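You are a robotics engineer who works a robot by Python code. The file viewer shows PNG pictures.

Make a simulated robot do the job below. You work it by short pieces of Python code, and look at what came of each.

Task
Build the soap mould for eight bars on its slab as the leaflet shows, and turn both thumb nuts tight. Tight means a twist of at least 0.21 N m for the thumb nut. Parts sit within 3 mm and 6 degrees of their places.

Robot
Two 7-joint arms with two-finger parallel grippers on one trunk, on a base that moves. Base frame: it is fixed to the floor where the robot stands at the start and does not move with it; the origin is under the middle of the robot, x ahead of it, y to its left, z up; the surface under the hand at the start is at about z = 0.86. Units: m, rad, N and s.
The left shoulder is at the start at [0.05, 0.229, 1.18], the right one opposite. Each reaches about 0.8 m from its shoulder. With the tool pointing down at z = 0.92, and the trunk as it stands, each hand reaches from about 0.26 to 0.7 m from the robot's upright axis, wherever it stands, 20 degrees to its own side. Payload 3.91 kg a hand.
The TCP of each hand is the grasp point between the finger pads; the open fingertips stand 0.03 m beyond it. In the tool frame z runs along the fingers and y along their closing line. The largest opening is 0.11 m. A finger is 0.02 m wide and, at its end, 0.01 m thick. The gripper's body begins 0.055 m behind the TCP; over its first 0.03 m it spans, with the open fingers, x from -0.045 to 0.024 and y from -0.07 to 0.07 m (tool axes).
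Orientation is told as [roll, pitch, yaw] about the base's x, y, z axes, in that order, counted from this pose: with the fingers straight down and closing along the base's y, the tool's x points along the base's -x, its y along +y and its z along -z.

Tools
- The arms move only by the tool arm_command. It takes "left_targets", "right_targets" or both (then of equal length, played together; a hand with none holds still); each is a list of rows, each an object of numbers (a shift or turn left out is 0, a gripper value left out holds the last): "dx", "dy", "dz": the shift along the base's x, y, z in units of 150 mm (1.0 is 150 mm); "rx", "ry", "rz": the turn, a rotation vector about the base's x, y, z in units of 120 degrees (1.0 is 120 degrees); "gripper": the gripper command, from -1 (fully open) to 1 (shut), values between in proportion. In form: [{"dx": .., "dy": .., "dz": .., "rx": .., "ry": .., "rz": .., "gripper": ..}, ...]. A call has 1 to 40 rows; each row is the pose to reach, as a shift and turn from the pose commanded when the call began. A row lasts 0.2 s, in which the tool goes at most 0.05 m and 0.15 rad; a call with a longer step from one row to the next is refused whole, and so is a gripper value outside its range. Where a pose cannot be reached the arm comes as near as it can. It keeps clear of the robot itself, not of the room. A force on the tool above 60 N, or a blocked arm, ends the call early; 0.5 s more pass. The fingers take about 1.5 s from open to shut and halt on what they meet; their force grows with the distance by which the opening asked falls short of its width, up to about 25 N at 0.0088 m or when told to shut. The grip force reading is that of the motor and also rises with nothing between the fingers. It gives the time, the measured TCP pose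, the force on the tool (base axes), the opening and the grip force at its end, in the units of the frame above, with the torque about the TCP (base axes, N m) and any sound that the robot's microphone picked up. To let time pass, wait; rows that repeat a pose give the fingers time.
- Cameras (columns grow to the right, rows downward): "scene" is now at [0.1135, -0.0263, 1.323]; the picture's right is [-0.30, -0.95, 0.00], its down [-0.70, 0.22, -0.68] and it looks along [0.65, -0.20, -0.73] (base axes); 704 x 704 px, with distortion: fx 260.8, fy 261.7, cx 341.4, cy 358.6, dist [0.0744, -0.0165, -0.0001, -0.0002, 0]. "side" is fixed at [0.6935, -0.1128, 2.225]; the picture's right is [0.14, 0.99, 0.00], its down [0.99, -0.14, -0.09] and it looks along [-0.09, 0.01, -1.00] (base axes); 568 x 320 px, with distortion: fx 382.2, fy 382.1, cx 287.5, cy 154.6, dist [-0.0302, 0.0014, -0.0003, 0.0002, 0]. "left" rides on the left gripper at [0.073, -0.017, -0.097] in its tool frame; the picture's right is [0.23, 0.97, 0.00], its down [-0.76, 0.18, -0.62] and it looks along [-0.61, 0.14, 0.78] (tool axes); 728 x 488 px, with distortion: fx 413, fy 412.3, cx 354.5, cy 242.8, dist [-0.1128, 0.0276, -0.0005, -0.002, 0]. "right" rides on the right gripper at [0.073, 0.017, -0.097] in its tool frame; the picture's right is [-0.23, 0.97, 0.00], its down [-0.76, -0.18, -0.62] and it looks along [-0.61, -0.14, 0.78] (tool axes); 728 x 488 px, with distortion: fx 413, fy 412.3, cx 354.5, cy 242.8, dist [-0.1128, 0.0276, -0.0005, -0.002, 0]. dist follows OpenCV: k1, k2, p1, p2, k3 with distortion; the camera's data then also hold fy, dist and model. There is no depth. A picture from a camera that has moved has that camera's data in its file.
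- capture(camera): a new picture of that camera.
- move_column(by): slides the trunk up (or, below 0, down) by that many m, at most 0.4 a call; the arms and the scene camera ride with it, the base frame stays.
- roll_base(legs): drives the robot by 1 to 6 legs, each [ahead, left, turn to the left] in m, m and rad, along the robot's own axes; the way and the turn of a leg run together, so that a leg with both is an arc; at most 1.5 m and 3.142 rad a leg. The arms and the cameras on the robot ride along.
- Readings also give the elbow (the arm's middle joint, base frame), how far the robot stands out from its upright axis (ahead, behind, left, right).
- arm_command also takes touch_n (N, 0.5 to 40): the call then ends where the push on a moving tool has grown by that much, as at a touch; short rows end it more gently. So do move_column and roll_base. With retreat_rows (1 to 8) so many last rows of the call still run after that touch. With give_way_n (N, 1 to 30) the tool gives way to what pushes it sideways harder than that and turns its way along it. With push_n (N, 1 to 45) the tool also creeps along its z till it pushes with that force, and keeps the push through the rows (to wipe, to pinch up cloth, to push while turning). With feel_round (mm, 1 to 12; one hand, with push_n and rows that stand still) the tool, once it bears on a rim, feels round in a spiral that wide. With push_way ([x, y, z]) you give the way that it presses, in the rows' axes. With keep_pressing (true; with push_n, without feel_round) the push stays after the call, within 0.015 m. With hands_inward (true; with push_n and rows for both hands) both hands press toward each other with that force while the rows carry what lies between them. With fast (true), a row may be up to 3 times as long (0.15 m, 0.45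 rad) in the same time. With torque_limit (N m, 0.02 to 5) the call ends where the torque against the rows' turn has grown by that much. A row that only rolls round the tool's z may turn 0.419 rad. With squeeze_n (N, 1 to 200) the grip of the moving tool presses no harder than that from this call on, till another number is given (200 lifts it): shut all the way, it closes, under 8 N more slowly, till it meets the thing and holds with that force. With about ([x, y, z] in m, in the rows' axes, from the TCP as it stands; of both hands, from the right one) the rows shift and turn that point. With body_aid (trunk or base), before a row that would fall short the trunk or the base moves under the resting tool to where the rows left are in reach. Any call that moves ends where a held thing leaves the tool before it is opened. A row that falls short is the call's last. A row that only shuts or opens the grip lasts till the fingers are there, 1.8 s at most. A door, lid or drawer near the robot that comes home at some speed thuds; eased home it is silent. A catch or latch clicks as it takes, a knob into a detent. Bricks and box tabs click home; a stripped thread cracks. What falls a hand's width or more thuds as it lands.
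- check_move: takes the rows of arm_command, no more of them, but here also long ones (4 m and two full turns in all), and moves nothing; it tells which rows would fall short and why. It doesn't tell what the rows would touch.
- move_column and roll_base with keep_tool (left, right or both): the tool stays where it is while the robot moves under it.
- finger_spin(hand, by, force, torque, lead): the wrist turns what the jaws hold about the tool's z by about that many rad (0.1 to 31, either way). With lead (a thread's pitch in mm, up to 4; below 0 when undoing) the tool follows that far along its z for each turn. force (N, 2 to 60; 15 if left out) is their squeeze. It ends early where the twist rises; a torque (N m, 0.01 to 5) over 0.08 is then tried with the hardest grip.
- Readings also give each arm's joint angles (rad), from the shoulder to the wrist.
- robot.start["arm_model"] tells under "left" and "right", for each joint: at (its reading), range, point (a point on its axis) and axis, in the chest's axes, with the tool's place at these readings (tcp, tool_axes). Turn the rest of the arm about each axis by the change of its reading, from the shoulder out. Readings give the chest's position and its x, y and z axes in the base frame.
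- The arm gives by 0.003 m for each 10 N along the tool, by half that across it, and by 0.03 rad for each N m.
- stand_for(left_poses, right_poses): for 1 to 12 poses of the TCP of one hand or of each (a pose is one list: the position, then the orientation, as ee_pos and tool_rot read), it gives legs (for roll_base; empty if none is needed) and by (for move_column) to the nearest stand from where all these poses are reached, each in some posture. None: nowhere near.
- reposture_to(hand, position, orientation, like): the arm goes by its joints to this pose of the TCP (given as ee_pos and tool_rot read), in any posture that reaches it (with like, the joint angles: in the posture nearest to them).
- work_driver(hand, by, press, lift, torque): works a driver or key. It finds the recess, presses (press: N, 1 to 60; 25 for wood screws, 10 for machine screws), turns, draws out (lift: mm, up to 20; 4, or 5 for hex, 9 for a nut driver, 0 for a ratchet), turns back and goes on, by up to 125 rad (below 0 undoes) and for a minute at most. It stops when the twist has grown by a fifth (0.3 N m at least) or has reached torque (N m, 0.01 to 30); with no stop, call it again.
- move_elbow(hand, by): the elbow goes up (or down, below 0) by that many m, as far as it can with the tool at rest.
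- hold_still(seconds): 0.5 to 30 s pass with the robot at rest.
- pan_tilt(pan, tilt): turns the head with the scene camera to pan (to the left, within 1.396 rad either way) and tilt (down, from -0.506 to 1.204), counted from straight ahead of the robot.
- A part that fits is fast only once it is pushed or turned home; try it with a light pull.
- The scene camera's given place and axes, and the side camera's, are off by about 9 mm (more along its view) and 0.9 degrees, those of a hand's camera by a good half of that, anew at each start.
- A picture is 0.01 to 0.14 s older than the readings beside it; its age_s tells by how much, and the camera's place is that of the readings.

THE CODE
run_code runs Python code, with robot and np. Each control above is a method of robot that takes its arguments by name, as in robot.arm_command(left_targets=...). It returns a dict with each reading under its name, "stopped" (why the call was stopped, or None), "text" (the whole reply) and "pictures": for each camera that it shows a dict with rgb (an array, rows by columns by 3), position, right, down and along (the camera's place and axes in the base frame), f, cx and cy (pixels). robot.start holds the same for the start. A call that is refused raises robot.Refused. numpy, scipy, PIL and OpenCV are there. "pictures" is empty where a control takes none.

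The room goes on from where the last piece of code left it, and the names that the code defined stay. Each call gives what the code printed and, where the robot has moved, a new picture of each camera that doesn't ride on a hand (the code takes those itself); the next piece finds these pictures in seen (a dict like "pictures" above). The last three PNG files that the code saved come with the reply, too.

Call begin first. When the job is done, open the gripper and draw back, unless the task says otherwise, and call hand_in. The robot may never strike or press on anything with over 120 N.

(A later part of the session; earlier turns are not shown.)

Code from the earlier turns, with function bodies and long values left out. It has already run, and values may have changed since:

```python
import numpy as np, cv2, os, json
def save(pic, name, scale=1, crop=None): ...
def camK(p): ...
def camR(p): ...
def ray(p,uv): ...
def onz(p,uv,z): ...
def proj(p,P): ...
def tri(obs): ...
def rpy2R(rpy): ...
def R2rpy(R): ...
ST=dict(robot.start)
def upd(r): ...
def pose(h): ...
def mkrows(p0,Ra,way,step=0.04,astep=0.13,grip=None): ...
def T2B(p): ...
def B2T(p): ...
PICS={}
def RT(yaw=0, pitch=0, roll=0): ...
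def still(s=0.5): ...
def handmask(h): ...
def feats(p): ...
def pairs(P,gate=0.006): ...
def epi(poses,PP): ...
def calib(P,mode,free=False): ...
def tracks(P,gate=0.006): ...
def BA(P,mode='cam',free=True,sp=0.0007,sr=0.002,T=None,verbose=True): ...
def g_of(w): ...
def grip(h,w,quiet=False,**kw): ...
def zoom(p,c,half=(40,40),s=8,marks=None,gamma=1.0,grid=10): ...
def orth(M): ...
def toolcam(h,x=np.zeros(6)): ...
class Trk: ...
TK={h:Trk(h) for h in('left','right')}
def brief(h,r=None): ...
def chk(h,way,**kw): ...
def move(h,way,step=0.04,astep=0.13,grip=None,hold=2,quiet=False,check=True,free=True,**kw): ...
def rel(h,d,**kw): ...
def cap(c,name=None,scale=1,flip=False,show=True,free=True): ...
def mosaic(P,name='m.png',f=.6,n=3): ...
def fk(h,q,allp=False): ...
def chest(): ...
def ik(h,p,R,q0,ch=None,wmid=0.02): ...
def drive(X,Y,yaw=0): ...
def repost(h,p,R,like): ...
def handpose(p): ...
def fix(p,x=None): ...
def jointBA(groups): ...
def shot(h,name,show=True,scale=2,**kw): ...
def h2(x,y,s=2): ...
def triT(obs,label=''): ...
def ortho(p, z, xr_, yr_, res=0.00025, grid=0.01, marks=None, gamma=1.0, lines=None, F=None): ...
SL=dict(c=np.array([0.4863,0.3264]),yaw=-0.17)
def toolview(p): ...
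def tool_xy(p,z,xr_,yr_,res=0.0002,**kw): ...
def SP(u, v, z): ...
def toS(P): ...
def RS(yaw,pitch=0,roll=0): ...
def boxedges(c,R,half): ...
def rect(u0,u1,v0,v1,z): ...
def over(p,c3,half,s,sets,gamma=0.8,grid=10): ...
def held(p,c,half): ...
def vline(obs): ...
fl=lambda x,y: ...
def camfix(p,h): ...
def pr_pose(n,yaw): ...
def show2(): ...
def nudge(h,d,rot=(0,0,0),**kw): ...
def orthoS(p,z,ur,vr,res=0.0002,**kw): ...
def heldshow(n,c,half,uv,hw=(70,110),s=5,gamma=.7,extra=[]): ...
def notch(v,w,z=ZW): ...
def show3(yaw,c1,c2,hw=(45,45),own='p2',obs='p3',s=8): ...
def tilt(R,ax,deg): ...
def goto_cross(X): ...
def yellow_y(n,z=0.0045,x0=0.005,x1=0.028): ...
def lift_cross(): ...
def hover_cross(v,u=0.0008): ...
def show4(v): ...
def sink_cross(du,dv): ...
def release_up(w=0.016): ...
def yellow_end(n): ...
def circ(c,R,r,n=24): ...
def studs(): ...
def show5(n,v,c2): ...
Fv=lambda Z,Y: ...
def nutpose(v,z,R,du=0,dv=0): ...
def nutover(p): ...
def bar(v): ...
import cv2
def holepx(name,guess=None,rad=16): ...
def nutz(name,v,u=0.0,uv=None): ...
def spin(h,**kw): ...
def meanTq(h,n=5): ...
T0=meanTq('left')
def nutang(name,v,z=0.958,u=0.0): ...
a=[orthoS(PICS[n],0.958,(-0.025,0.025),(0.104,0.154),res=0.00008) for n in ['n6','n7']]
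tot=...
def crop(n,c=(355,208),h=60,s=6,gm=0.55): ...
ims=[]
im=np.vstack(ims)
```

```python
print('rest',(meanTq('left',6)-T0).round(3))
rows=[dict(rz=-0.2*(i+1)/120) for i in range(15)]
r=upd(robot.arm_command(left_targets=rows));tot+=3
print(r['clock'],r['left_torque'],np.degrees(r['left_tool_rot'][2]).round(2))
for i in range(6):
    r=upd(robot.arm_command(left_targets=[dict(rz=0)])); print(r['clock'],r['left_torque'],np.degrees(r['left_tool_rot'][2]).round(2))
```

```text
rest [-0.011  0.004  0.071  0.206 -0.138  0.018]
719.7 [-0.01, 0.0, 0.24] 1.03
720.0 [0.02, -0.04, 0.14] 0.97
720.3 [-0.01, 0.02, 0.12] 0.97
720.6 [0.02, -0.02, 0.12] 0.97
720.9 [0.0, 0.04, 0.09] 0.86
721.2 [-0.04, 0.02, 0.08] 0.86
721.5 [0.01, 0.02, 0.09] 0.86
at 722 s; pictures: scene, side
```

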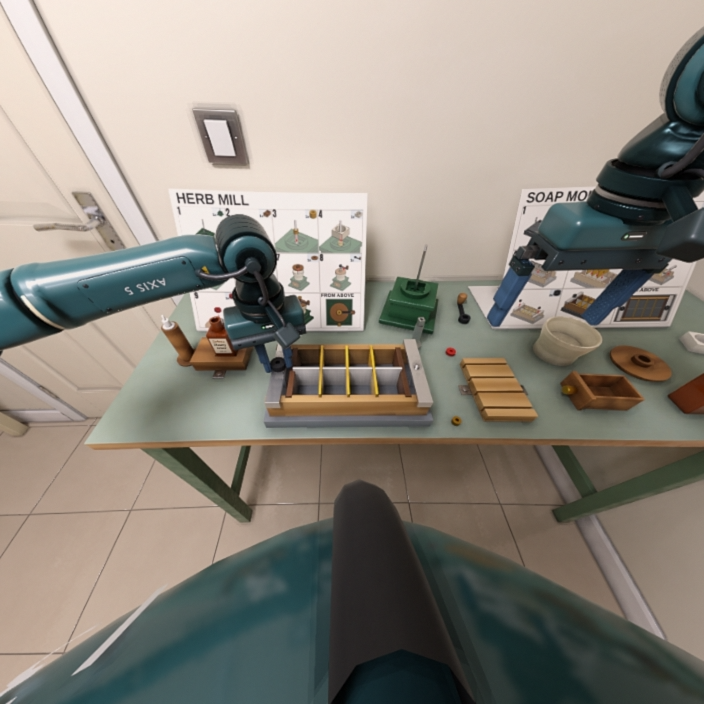

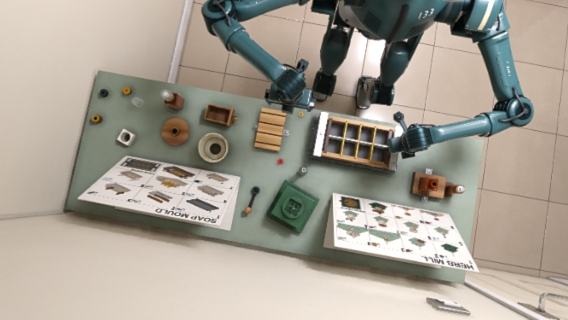

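```python
t=TK['left']
grip('left',0.05); t.reset()
rel('left',[0,0,0.06])
p=shot('left','n9')
```

```text
left t=722.3 T=[0.4858 0.4555 0.977 ] read-est=[ 0.9 -0.   0.6] ypr=[22.2 -0.1  0.1] F=[-0.2  0.   0.2] Tq=[0.01 0.03 0.  ] w=0.0503 gf=0.1
left t=723.2 T=[0.4873 0.4542 1.0366] read-est=[ 0.6 -1.3 -0.9] ypr=[18.7 -0.3  0.1] F=[-0.9  0.4 -0.7] Tq=[0.01 0.03 0.02] w=0.0503 gf=0.0
at 723 s; pictures: scene, side, n9.png
```

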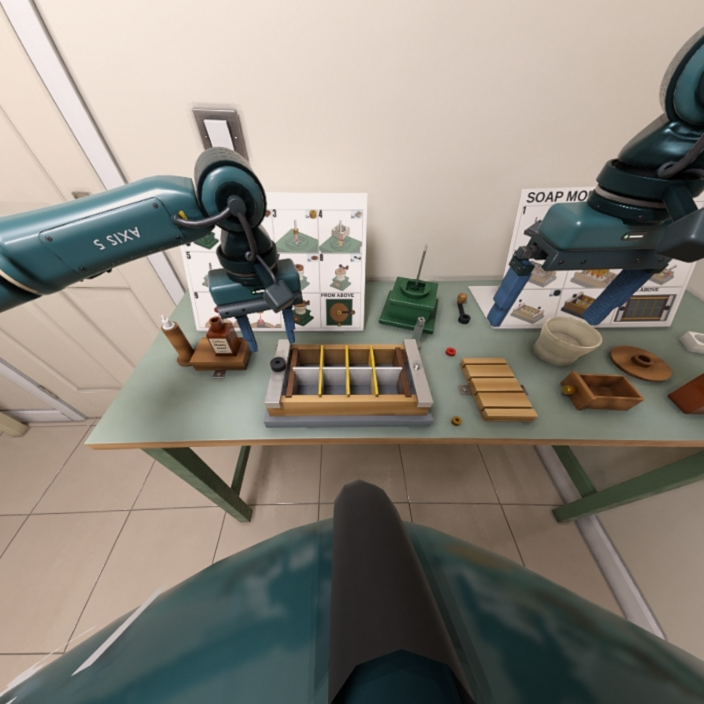

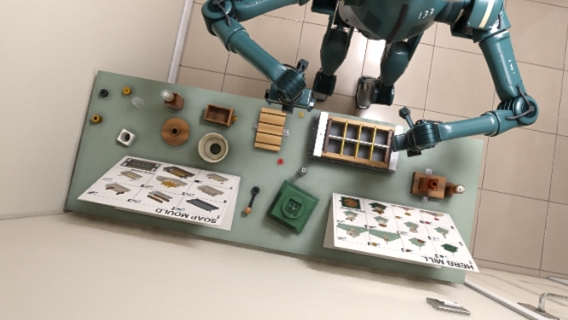

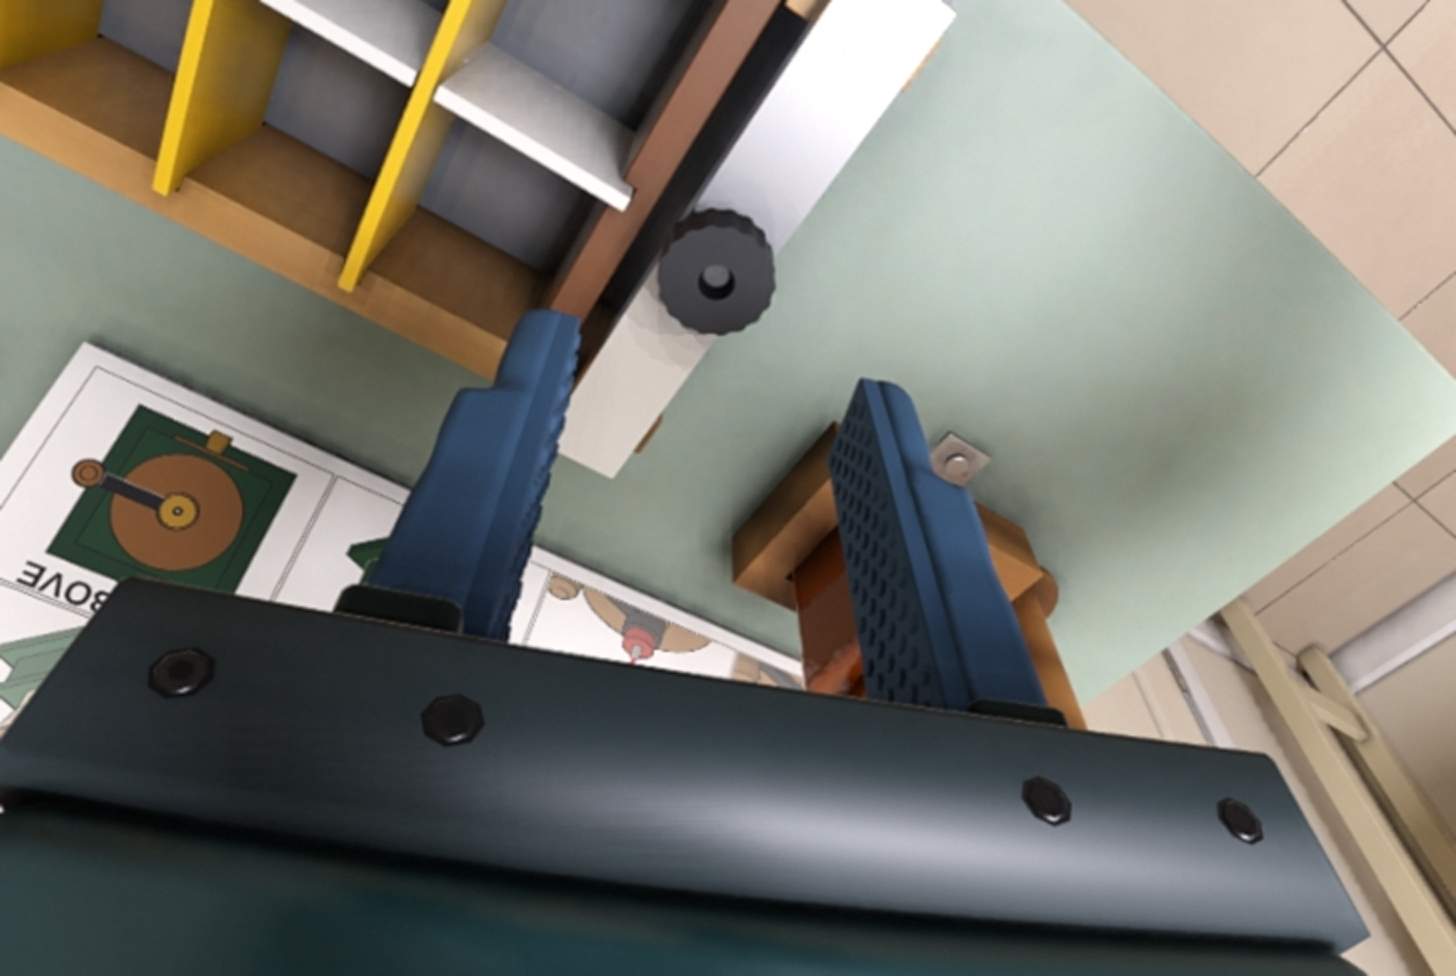

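```python
move('left',[(T2B([0.46,0.50,1.13]),RT(10)),(T2B([0.42,0.56,1.15]),RT(0))],grip=-1)
TK['right'].reset()
move('right',(T2B([0.42,0.02,1.12]),RT(-90)),grip=g_of(0.05))
print(ST['stands out'],B2T(ST['right_elbow']),ST['right_joint angles'],B2T(ST['chest position']))
```

```text
left t=725.0 T=[0.4196 0.5605 1.15  ] read-est=[-0.5  0.6 -0.1] ypr=[-0.  -0.  -0.2] F=[-0.1 -0.1 -0.3] Tq=[-0.01 -0.03 -0.03] w=0.1096 gf=0.0
right t=728.1 T=[0.42   0.02   1.1205] read-est=[-0.  -0.   0.3] ypr=[-89.8   0.1  -0.1] F=[-0.3 -0.2  0.8] Tq=[0.03 0.02 0.04] w=0.0502 gf=0.1
[0.436, 0.295, 0.537, 0.58] [ 0.2108 -0.1746  1.2233] [1.745, 1.234, -1.398, 2.016, -1.365, 1.847, -0.761] [0.0415 0.34   1.2005]
at 728 s; pictures: scene, side
```

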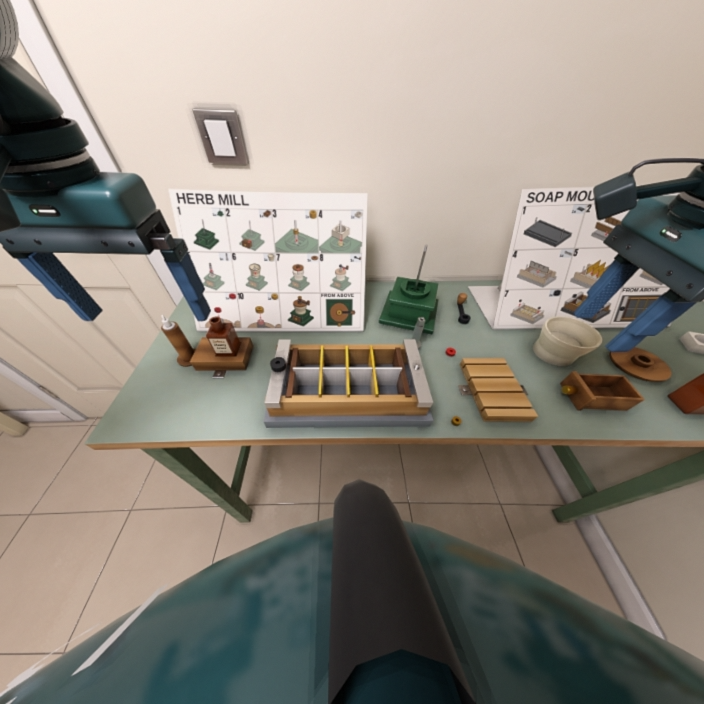

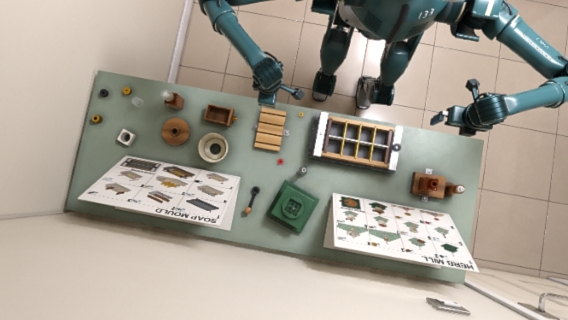

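```python
c0,Rc0=chest()
for bY in [0.04,0.0,-0.04]:
    ch=(T2B([0.07,bY,1.20]),Rc0); q=np.array(ST['right_joint angles'])
    print('base',bY)
    for P in [(0.45,bY-0.32,1.12),(0.46,-0.45,1.12),(0.464,-0.58,1.10),(0.464,-0.601,0.98),(0.464,-0.601,0.8935)]:
        q,e,el=ik('right',T2B(P),RT(-90),q,ch); print(P,q.round(2),round(e,4),el.round(3))
```

```text
base 0.04
(0.45, -0.28, 1.12) [ 2.01  1.23 -1.71  2.01 -1.32  1.76 -0.78] 0.0 [ 0.229 -0.475  1.25 ]
(0.46, -0.45, 1.12) [ 1.9   1.44 -1.59  1.65 -1.5   1.87 -1.35] 0.0 [ 0.177 -0.494  1.219]
(0.464, -0.58, 1.1) [ 1.85  1.41 -1.6   1.18 -1.62  1.81 -1.81] 0.0 [ 0.185 -0.492  1.219]
(0.464, -0.601, 0.98) [ 1.38  1.42 -1.44  1.12 -1.57  1.5  -1.87] 0.0 [ 0.184 -0.493  1.19 ]
(0.464, -0.601, 0.8935) [ 1.08  1.35 -1.35  1.04 -1.53  1.3  -1.9 ] 0.0 [ 0.197 -0.488  1.163]
base 0.0
(0.45, -0.32, 1.12) [ 2.01  1.23 -1.71  2.01 -1.32  1.76 -0.78] 0.0 [ 0.229 -0.515  1.25 ]
(0.46, -0.45, 1.12) [ 1.93  1.41 -1.62  1.76 -1.46  1.86 -1.21] 0.0 [ 0.184 -0.532  1.223]
(0.464, -0.58, 1.1) [ 1.82  1.44 -1.56  1.36 -1.59  1.83 -1.66] 0.0 [ 0.176 -0.534  1.215]
(0.464, -0.601, 0.98) [ 1.33  1.46 -1.39  1.31 -1.58  1.5  -1.73] 0.0 [ 0.171 -0.535  1.191]
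(0.464, -0.601, 0.8935) [ 1.04  1.4  -1.31  1.24 -1.57  1.29 -1.75] 0.0 [ 0.184 -0.531  1.167]
base -0.04
(0.45, -0.36, 1.12) [ 2.01  1.23 -1.71  2.01 -1.32  1.76 -0.78] 0.0 [ 0.229 -0.555  1.25 ]
(0.46, -0.45, 1.12) [ 1.96  1.37 -1.66  1.84 -1.41  1.83 -1.08] 0.0 [ 0.196 -0.569  1.23 ]
(0.464, -0.58, 1.1) [ 1.8   1.45 -1.55  1.5  -1.56  1.83 -1.52] 0.0 [ 0.173 -0.575  1.214]
(0.464, -0.601, 0.98) [ 1.29  1.48 -1.36  1.47 -1.59  1.5  -1.59] 0.0 [ 0.165 -0.576  1.191]
(0.464, -0.601, 0.8935) [ 1.01  1.42 -1.29  1.4  -1.61  1.28 -1.6 ] 0.0 [ 0.177 -0.573  1.169]
at 728 s; pictures: none, as the robot has not moved
```

```python
drive(0.06,0.02)
move('right',[(T2B([0.45,-0.42,1.12]),RT(-90)),(T2B([0.464,-0.56,1.10]),RT(-90))])
print(ST['stands out'],B2T(ST['right_elbow']),ST['right_joint angles'],B2T(ST['chest position']))
p=shot('right','m0')
```

```text
base [0.0605 0.023  1.1998] -0.06 None t 731.8
right t=734.0 T=[ 0.4629 -0.5606  1.0991] read-est=[-0.6 -0.4 -0.6] ypr=[-89.7   0.1  -0.1] F=[-0.3 -1.1  0.2] Tq=[-0.01 -0.01  0.02] w=0.0502 gf=0.1
[0.46, 0.295, 0.537, 0.628] [ 0.1786 -0.5094  1.2092] [1.637, 1.407, -1.354, 1.304, -1.634, 1.848, -1.688] [0.0605 0.023  1.1998]
at 734 s; pictures: scene, side, m0.png
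```

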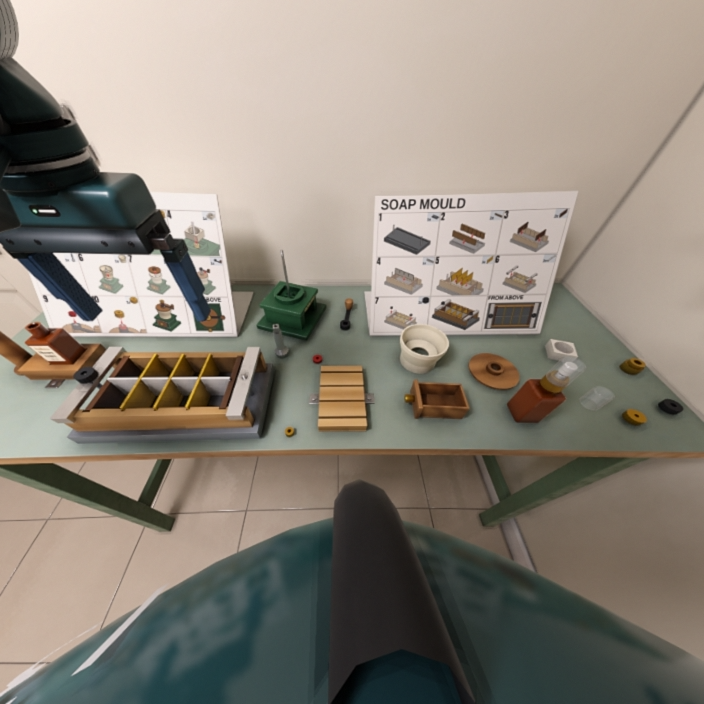

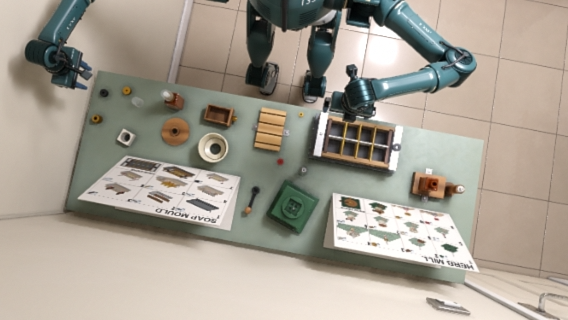

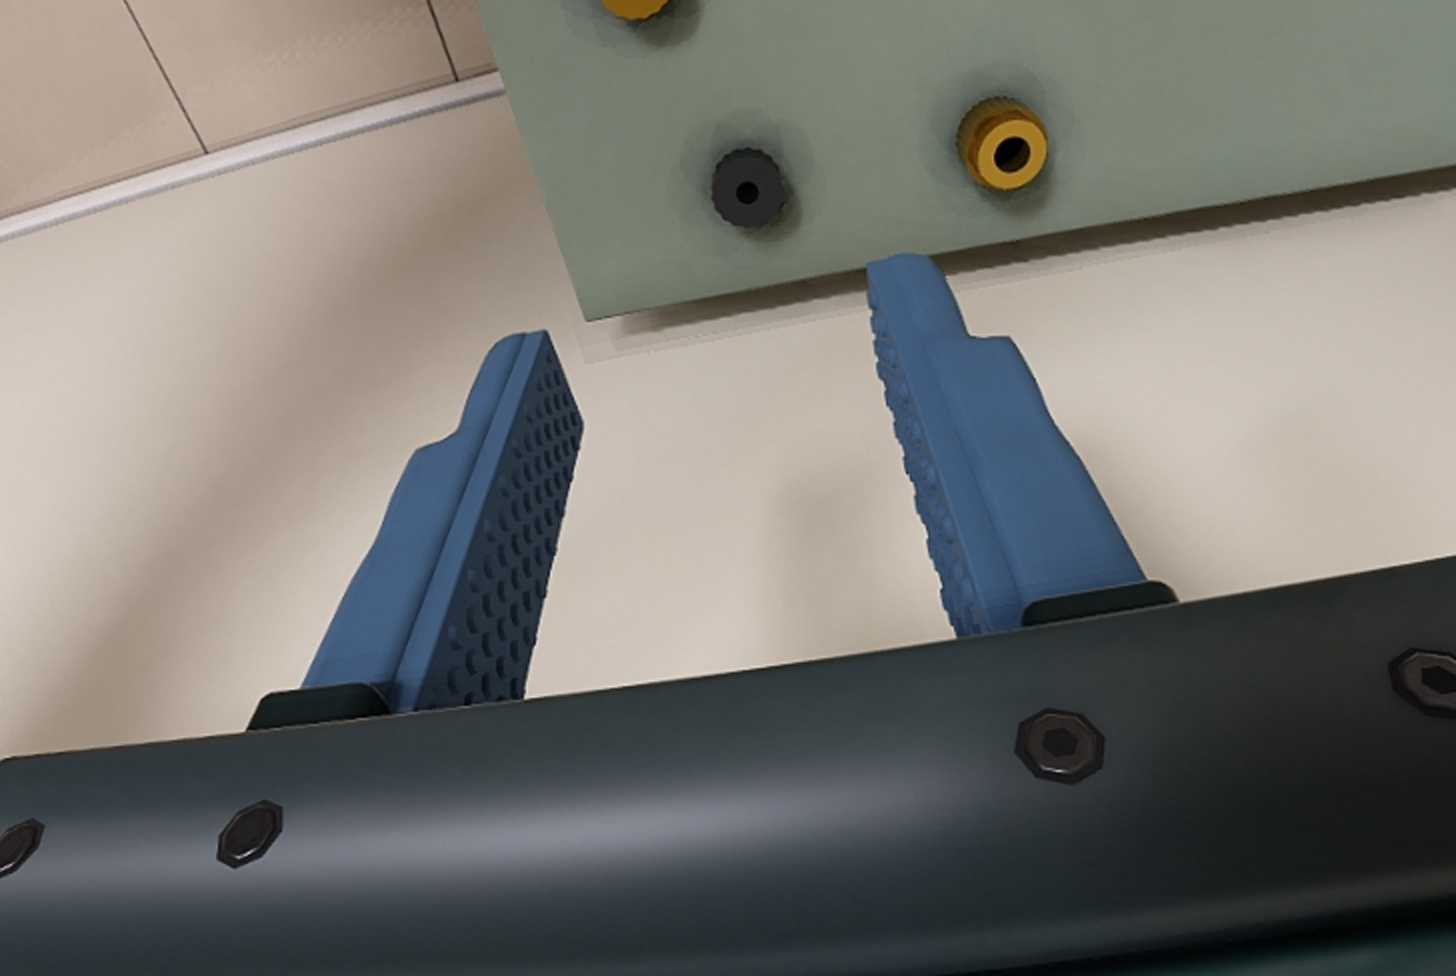

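```python
p=PICS['m0']
for lab,uv,z in [('nut',(747,193),0.8745),('corner',(585,320),0.86),('edge',(1456,166),0.86),('knob',(1011,154),0.885)]:
    print(lab,B2T(onz(p,h2(*uv),z)))
```

```text
nut [ 0.464  -0.6015  0.8745]
corner [ 0.3824 -0.6465  0.86  ]
edge [ 0.7562 -0.6498  0.86  ]
knob [ 0.5616 -0.603   0.885 ]
at 734 s; pictures: none, as the robot has not moved
```

```python
move('right',(T2B([0.464,-0.575,0.97]),RT(-90)),grip=g_of(0.044),step=0.03)
p=shot('right','m1',show=False)
move('right',(T2B([0.464,-0.6013,0.935]),RT(-90)),step=0.005,touch_n=5)
print(ST['stands out'],B2T(ST['right_elbow']),B2T(ST['chest position']))
p=shot('right','m2')
uv,s=holepx('m2',guess=proj(p,T2B([0.464,-0.6015,0.8745])),rad=13);print(uv,s,B2T(onz(p,uv,0.8745)))
uv1,s=holepx('m1',guess=proj(PICS['m1'],T2B([0.464,-0.6015,0.8745])),rad=11);print(uv1,s,B2T(onz(PICS['m1'],uv1,0.8745)))
triT([('m0',h2(747,193)),('m1',uv1),('m2',uv)])
```

```text
right t=735.5 T=[ 0.4641 -0.5755  0.9708] read-est=[ 0.2 -0.8  1.4] ypr=[-90.1  -0.2   0.1] F=[ 0.2 -0.2  0. ] Tq=[ 0.02  0.01 -0.02] w=0.0442 gf=0.0
right t=737.9 T=[ 0.4641 -0.6015  0.9349] read-est=[ 0.5 -0.7 -0.4] ypr=[-90.1   0.1   0.1] F=[ 0.6 -0.2  0.2] Tq=[ 0.   -0.01  0.02] w=0.0442 gf=0.0
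[0.461, 0.295, 0.537, 0.669] [ 0.1817 -0.5058  1.1819] [0.0605 0.0231 1.1998]
[357.6685 136.8571] [  4   3  22  21 371] [ 0.4646 -0.6016  0.8745]
[369.9638 151.6425] [  4   3  17  16 221] [ 0.4648 -0.6013  0.8745]
 [ 0.4643 -0.6024  0.8722] [0.0004, 0.0003, 0.0002]
at 738 s; pictures: scene, side, m2.png
```

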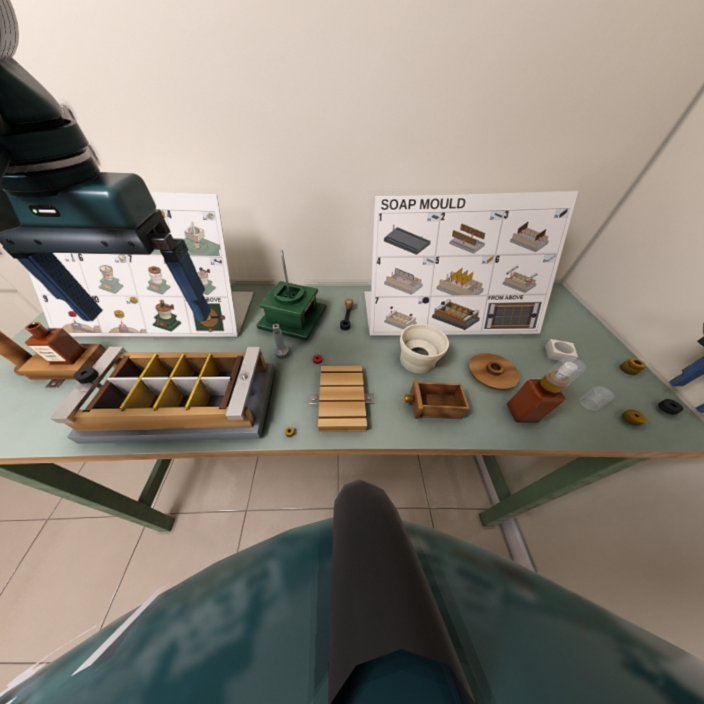

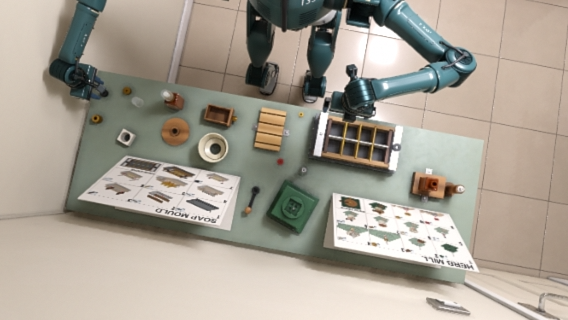

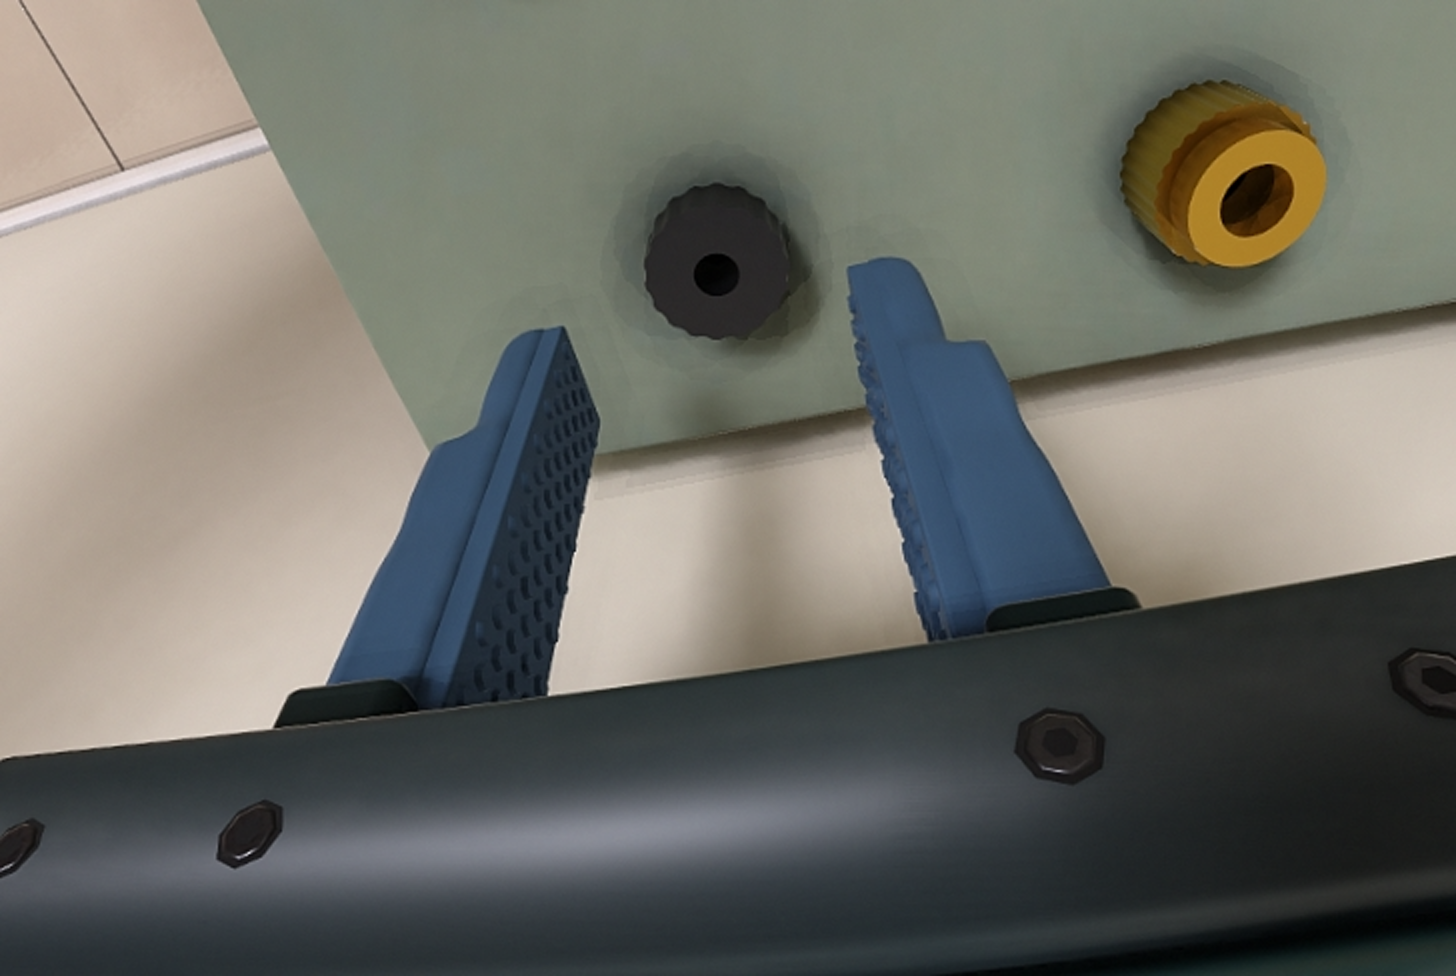

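```python
move('right',(T2B([0.4645,-0.6018,0.8935]),RT(-90)),step=0.005,touch_n=4)
p=shot('right','m3')
uv,s=holepx('m3',guess=proj(p,T2B([0.4645,-0.6018,0.8745])),rad=16);X=onz(p,uv,0.8745);print(uv,s,B2T(X),'tool',(p['R'].T@(X-p['P'])*1000).round(2))
X=T2B(triT([('m0',h2(747,193)),('m1',uv1),('m2',(357.67,136.86)),('m3',uv)]));print((p['R'].T@(X-p['P'])*1000).round(2))
```

```text
right t=740.3 T=[ 0.4645 -0.6018  0.8932] read-est=[ 0.2 -0.  -1.3] ypr=[-90.    0.   -0.1] F=[ 0.5  0.3 -1. ] Tq=[ 0.01 -0.01 -0.02] w=0.0442 gf=0.0
[354.6097 193.6115] [  0   5  28  24 538] [ 0.4639 -0.6017  0.8745] tool [ 0.13 -0.84 18.  ]
 [ 0.4644 -0.6012  0.8753] [0.0003, 0.0005, 0.0003, 0.0004]
[ 0.73 -0.33 17.17]
at 740 s; pictures: scene, side, m3.png
```

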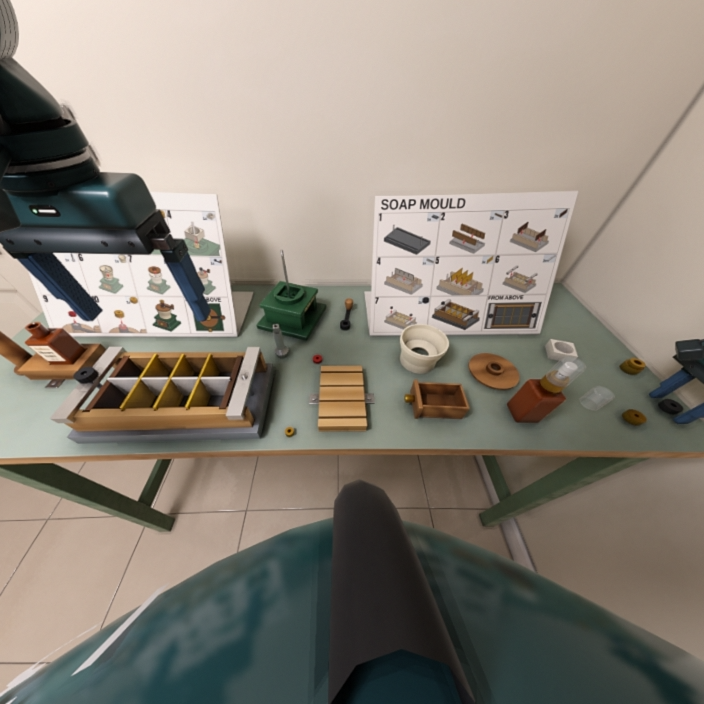

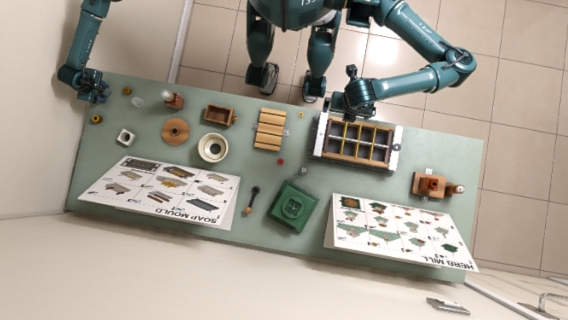

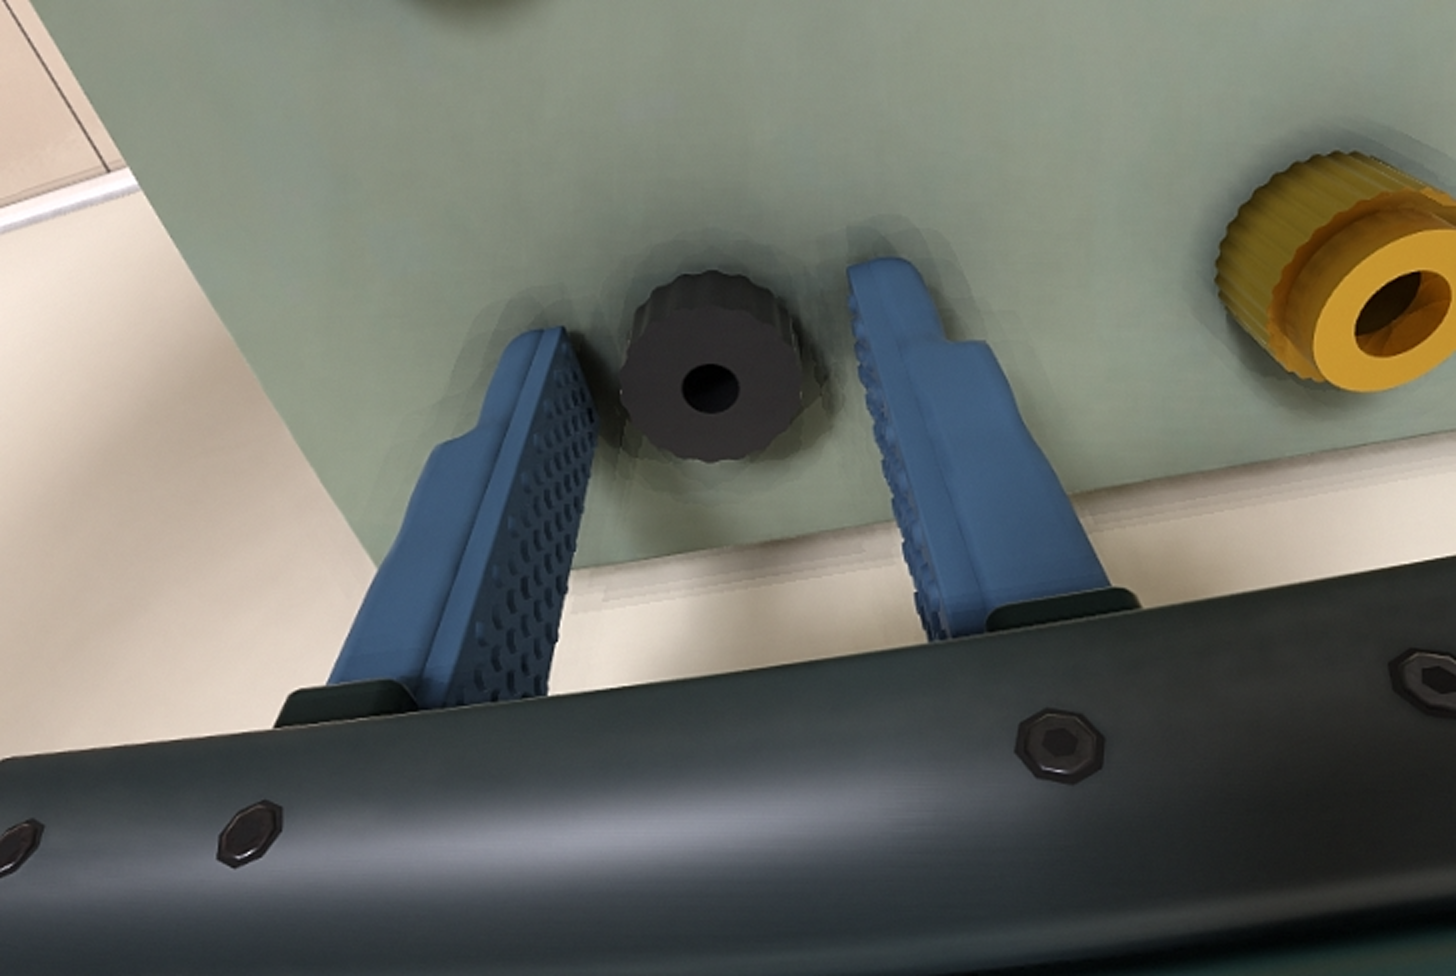

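```python
grip('right',0.032)
r=upd(robot.arm_command(right_targets=[dict(gripper=1)],squeeze_n=200));brief('right',r)
p=shot('right','m4',show=False)
rel('right',[0,0.002,0.03],step=0.01)
move('right',[(T2B([0.464,-0.58,1.0]),RT(-90)),(T2B([0.455,-0.55,1.11]),RT(-90))])
p=shot('right','m5')
for n in ['m4','m5']:
    p=PICS[n];uv,s=holepx(n,rad=18);d=p['R'].T@ray(p,uv)[0];o=p['R'].T@(p['position']-p['P']);print(n,uv,s,((o+d*(0.018-o[2])/d[2])*1000).round(2))
```

```text
right t=740.9 T=[ 0.4646 -0.6019  0.8931] read-est=[-0.   0.3 -1.3] ypr=[-89.9   0.1  -0.1] F=[-0.   0.1  0.1] Tq=[ 0.03  0.05 -0.01] w=0.0323 gf=0.1
right t=741.5 T=[ 0.4646 -0.6019  0.8931] read-est=[ 0.   0.1 -1. ] ypr=[-89.9   0.1  -0.1] F=[ 0.2  0.8 -0.3] Tq=[-0.03 -0.01  0.  ] w=0.0269 gf=25.2
right t=742.8 T=[ 0.4646 -0.5999  0.9232] read-est=[-0.8 -1.5  1. ] ypr=[-89.9   0.1  -0.2] F=[ 0.1 -0.1 -0.5] Tq=[ 0.06  0.01 -0.01] w=0.0269 gf=24.8
right t=744.4 T=[ 0.4547 -0.5506  1.1098] read-est=[-0.6 -1.2 -0.4] ypr=[-90.1  -0.   -0.1] F=[ 0.4 -0.2 -0.6] Tq=[-0.01 -0.03  0.  ] w=0.0269 gf=24.8
m4 [356.5083 192.4788] [  4   7  28  24 543] [ 0.4  -0.18 18.  ]
m5 [356.4041 192.4078] [  4   7  28  24 537] [ 0.43 -0.21 18.  ]
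at 744 s; pictures: scene, side, m5.png
```

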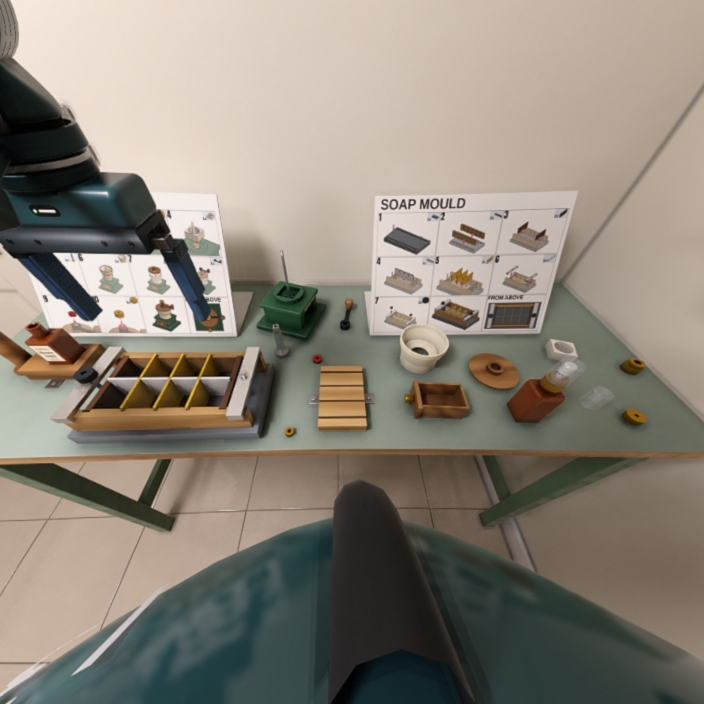

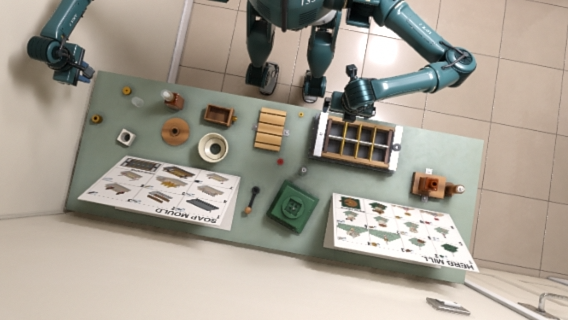

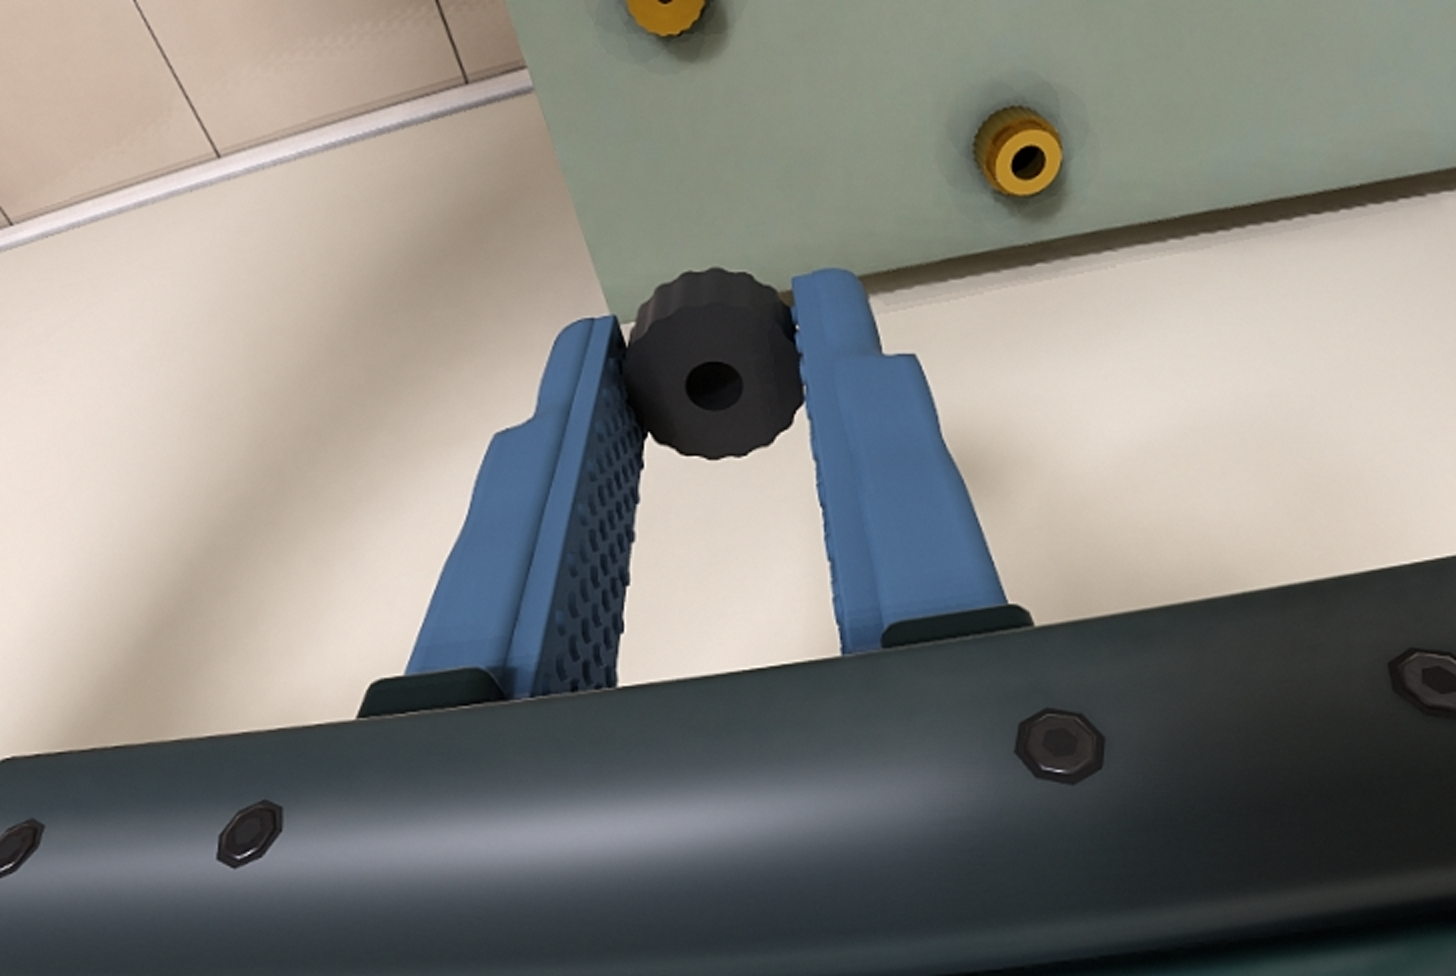

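```python
move('right',(T2B([0.43,-0.30,1.12]),RT(-90)))
drive(0.04,0.34)
NUT=np.array([0.0004,-0.0001,0.0327])
move('right',[(T2B([0.47,0.15,1.10]),RS(-90)),nutpose(-0.129,1.01,RS(-90))])
print(B2T(ST['right_elbow']),ST['right_joint angles'])
p=shot('right','m6')
move('right',nutpose(-0.129,0.975,RS(-90)),step=0.01)
p=shot('right','m7')
```

```text
right t=746.4 T=[ 0.4288 -0.2991  1.1206] read-est=[-1.5  1.1  0.8] ypr=[-89.8   0.1   0. ] F=[-0.2 -0.3  0.2] Tq=[-0.02 -0.01  0.01] w=0.0269 gf=24.6
base [0.041  0.3452 1.2004] -0.18 None t 750.0
right t=751.8 T=[0.4848 0.1959 1.0423] read-est=[-0.9 -0.8 -0.3] ypr=[-90.3  -0.   -0. ] F=[-0.3  0.1 -0.4] Tq=[-0.01 -0.01  0.02] w=0.0269 gf=24.4
[ 0.3453 -0.0617  1.1704] [1.429, 0.668, -1.29, 1.834, -1.628, 1.785, -0.424]
right t=753.0 T=[0.4861 0.1971 1.0077] read-est=[0.1 0.3 0. ] ypr=[-90.2  -0.   -0. ] F=[ 0.4 -0.3 -0.5] Tq=[-0.02  0.    0.  ] w=0.0269 gf=24.7
at 753 s; pictures: scene, side, m6.png, m7.png
```

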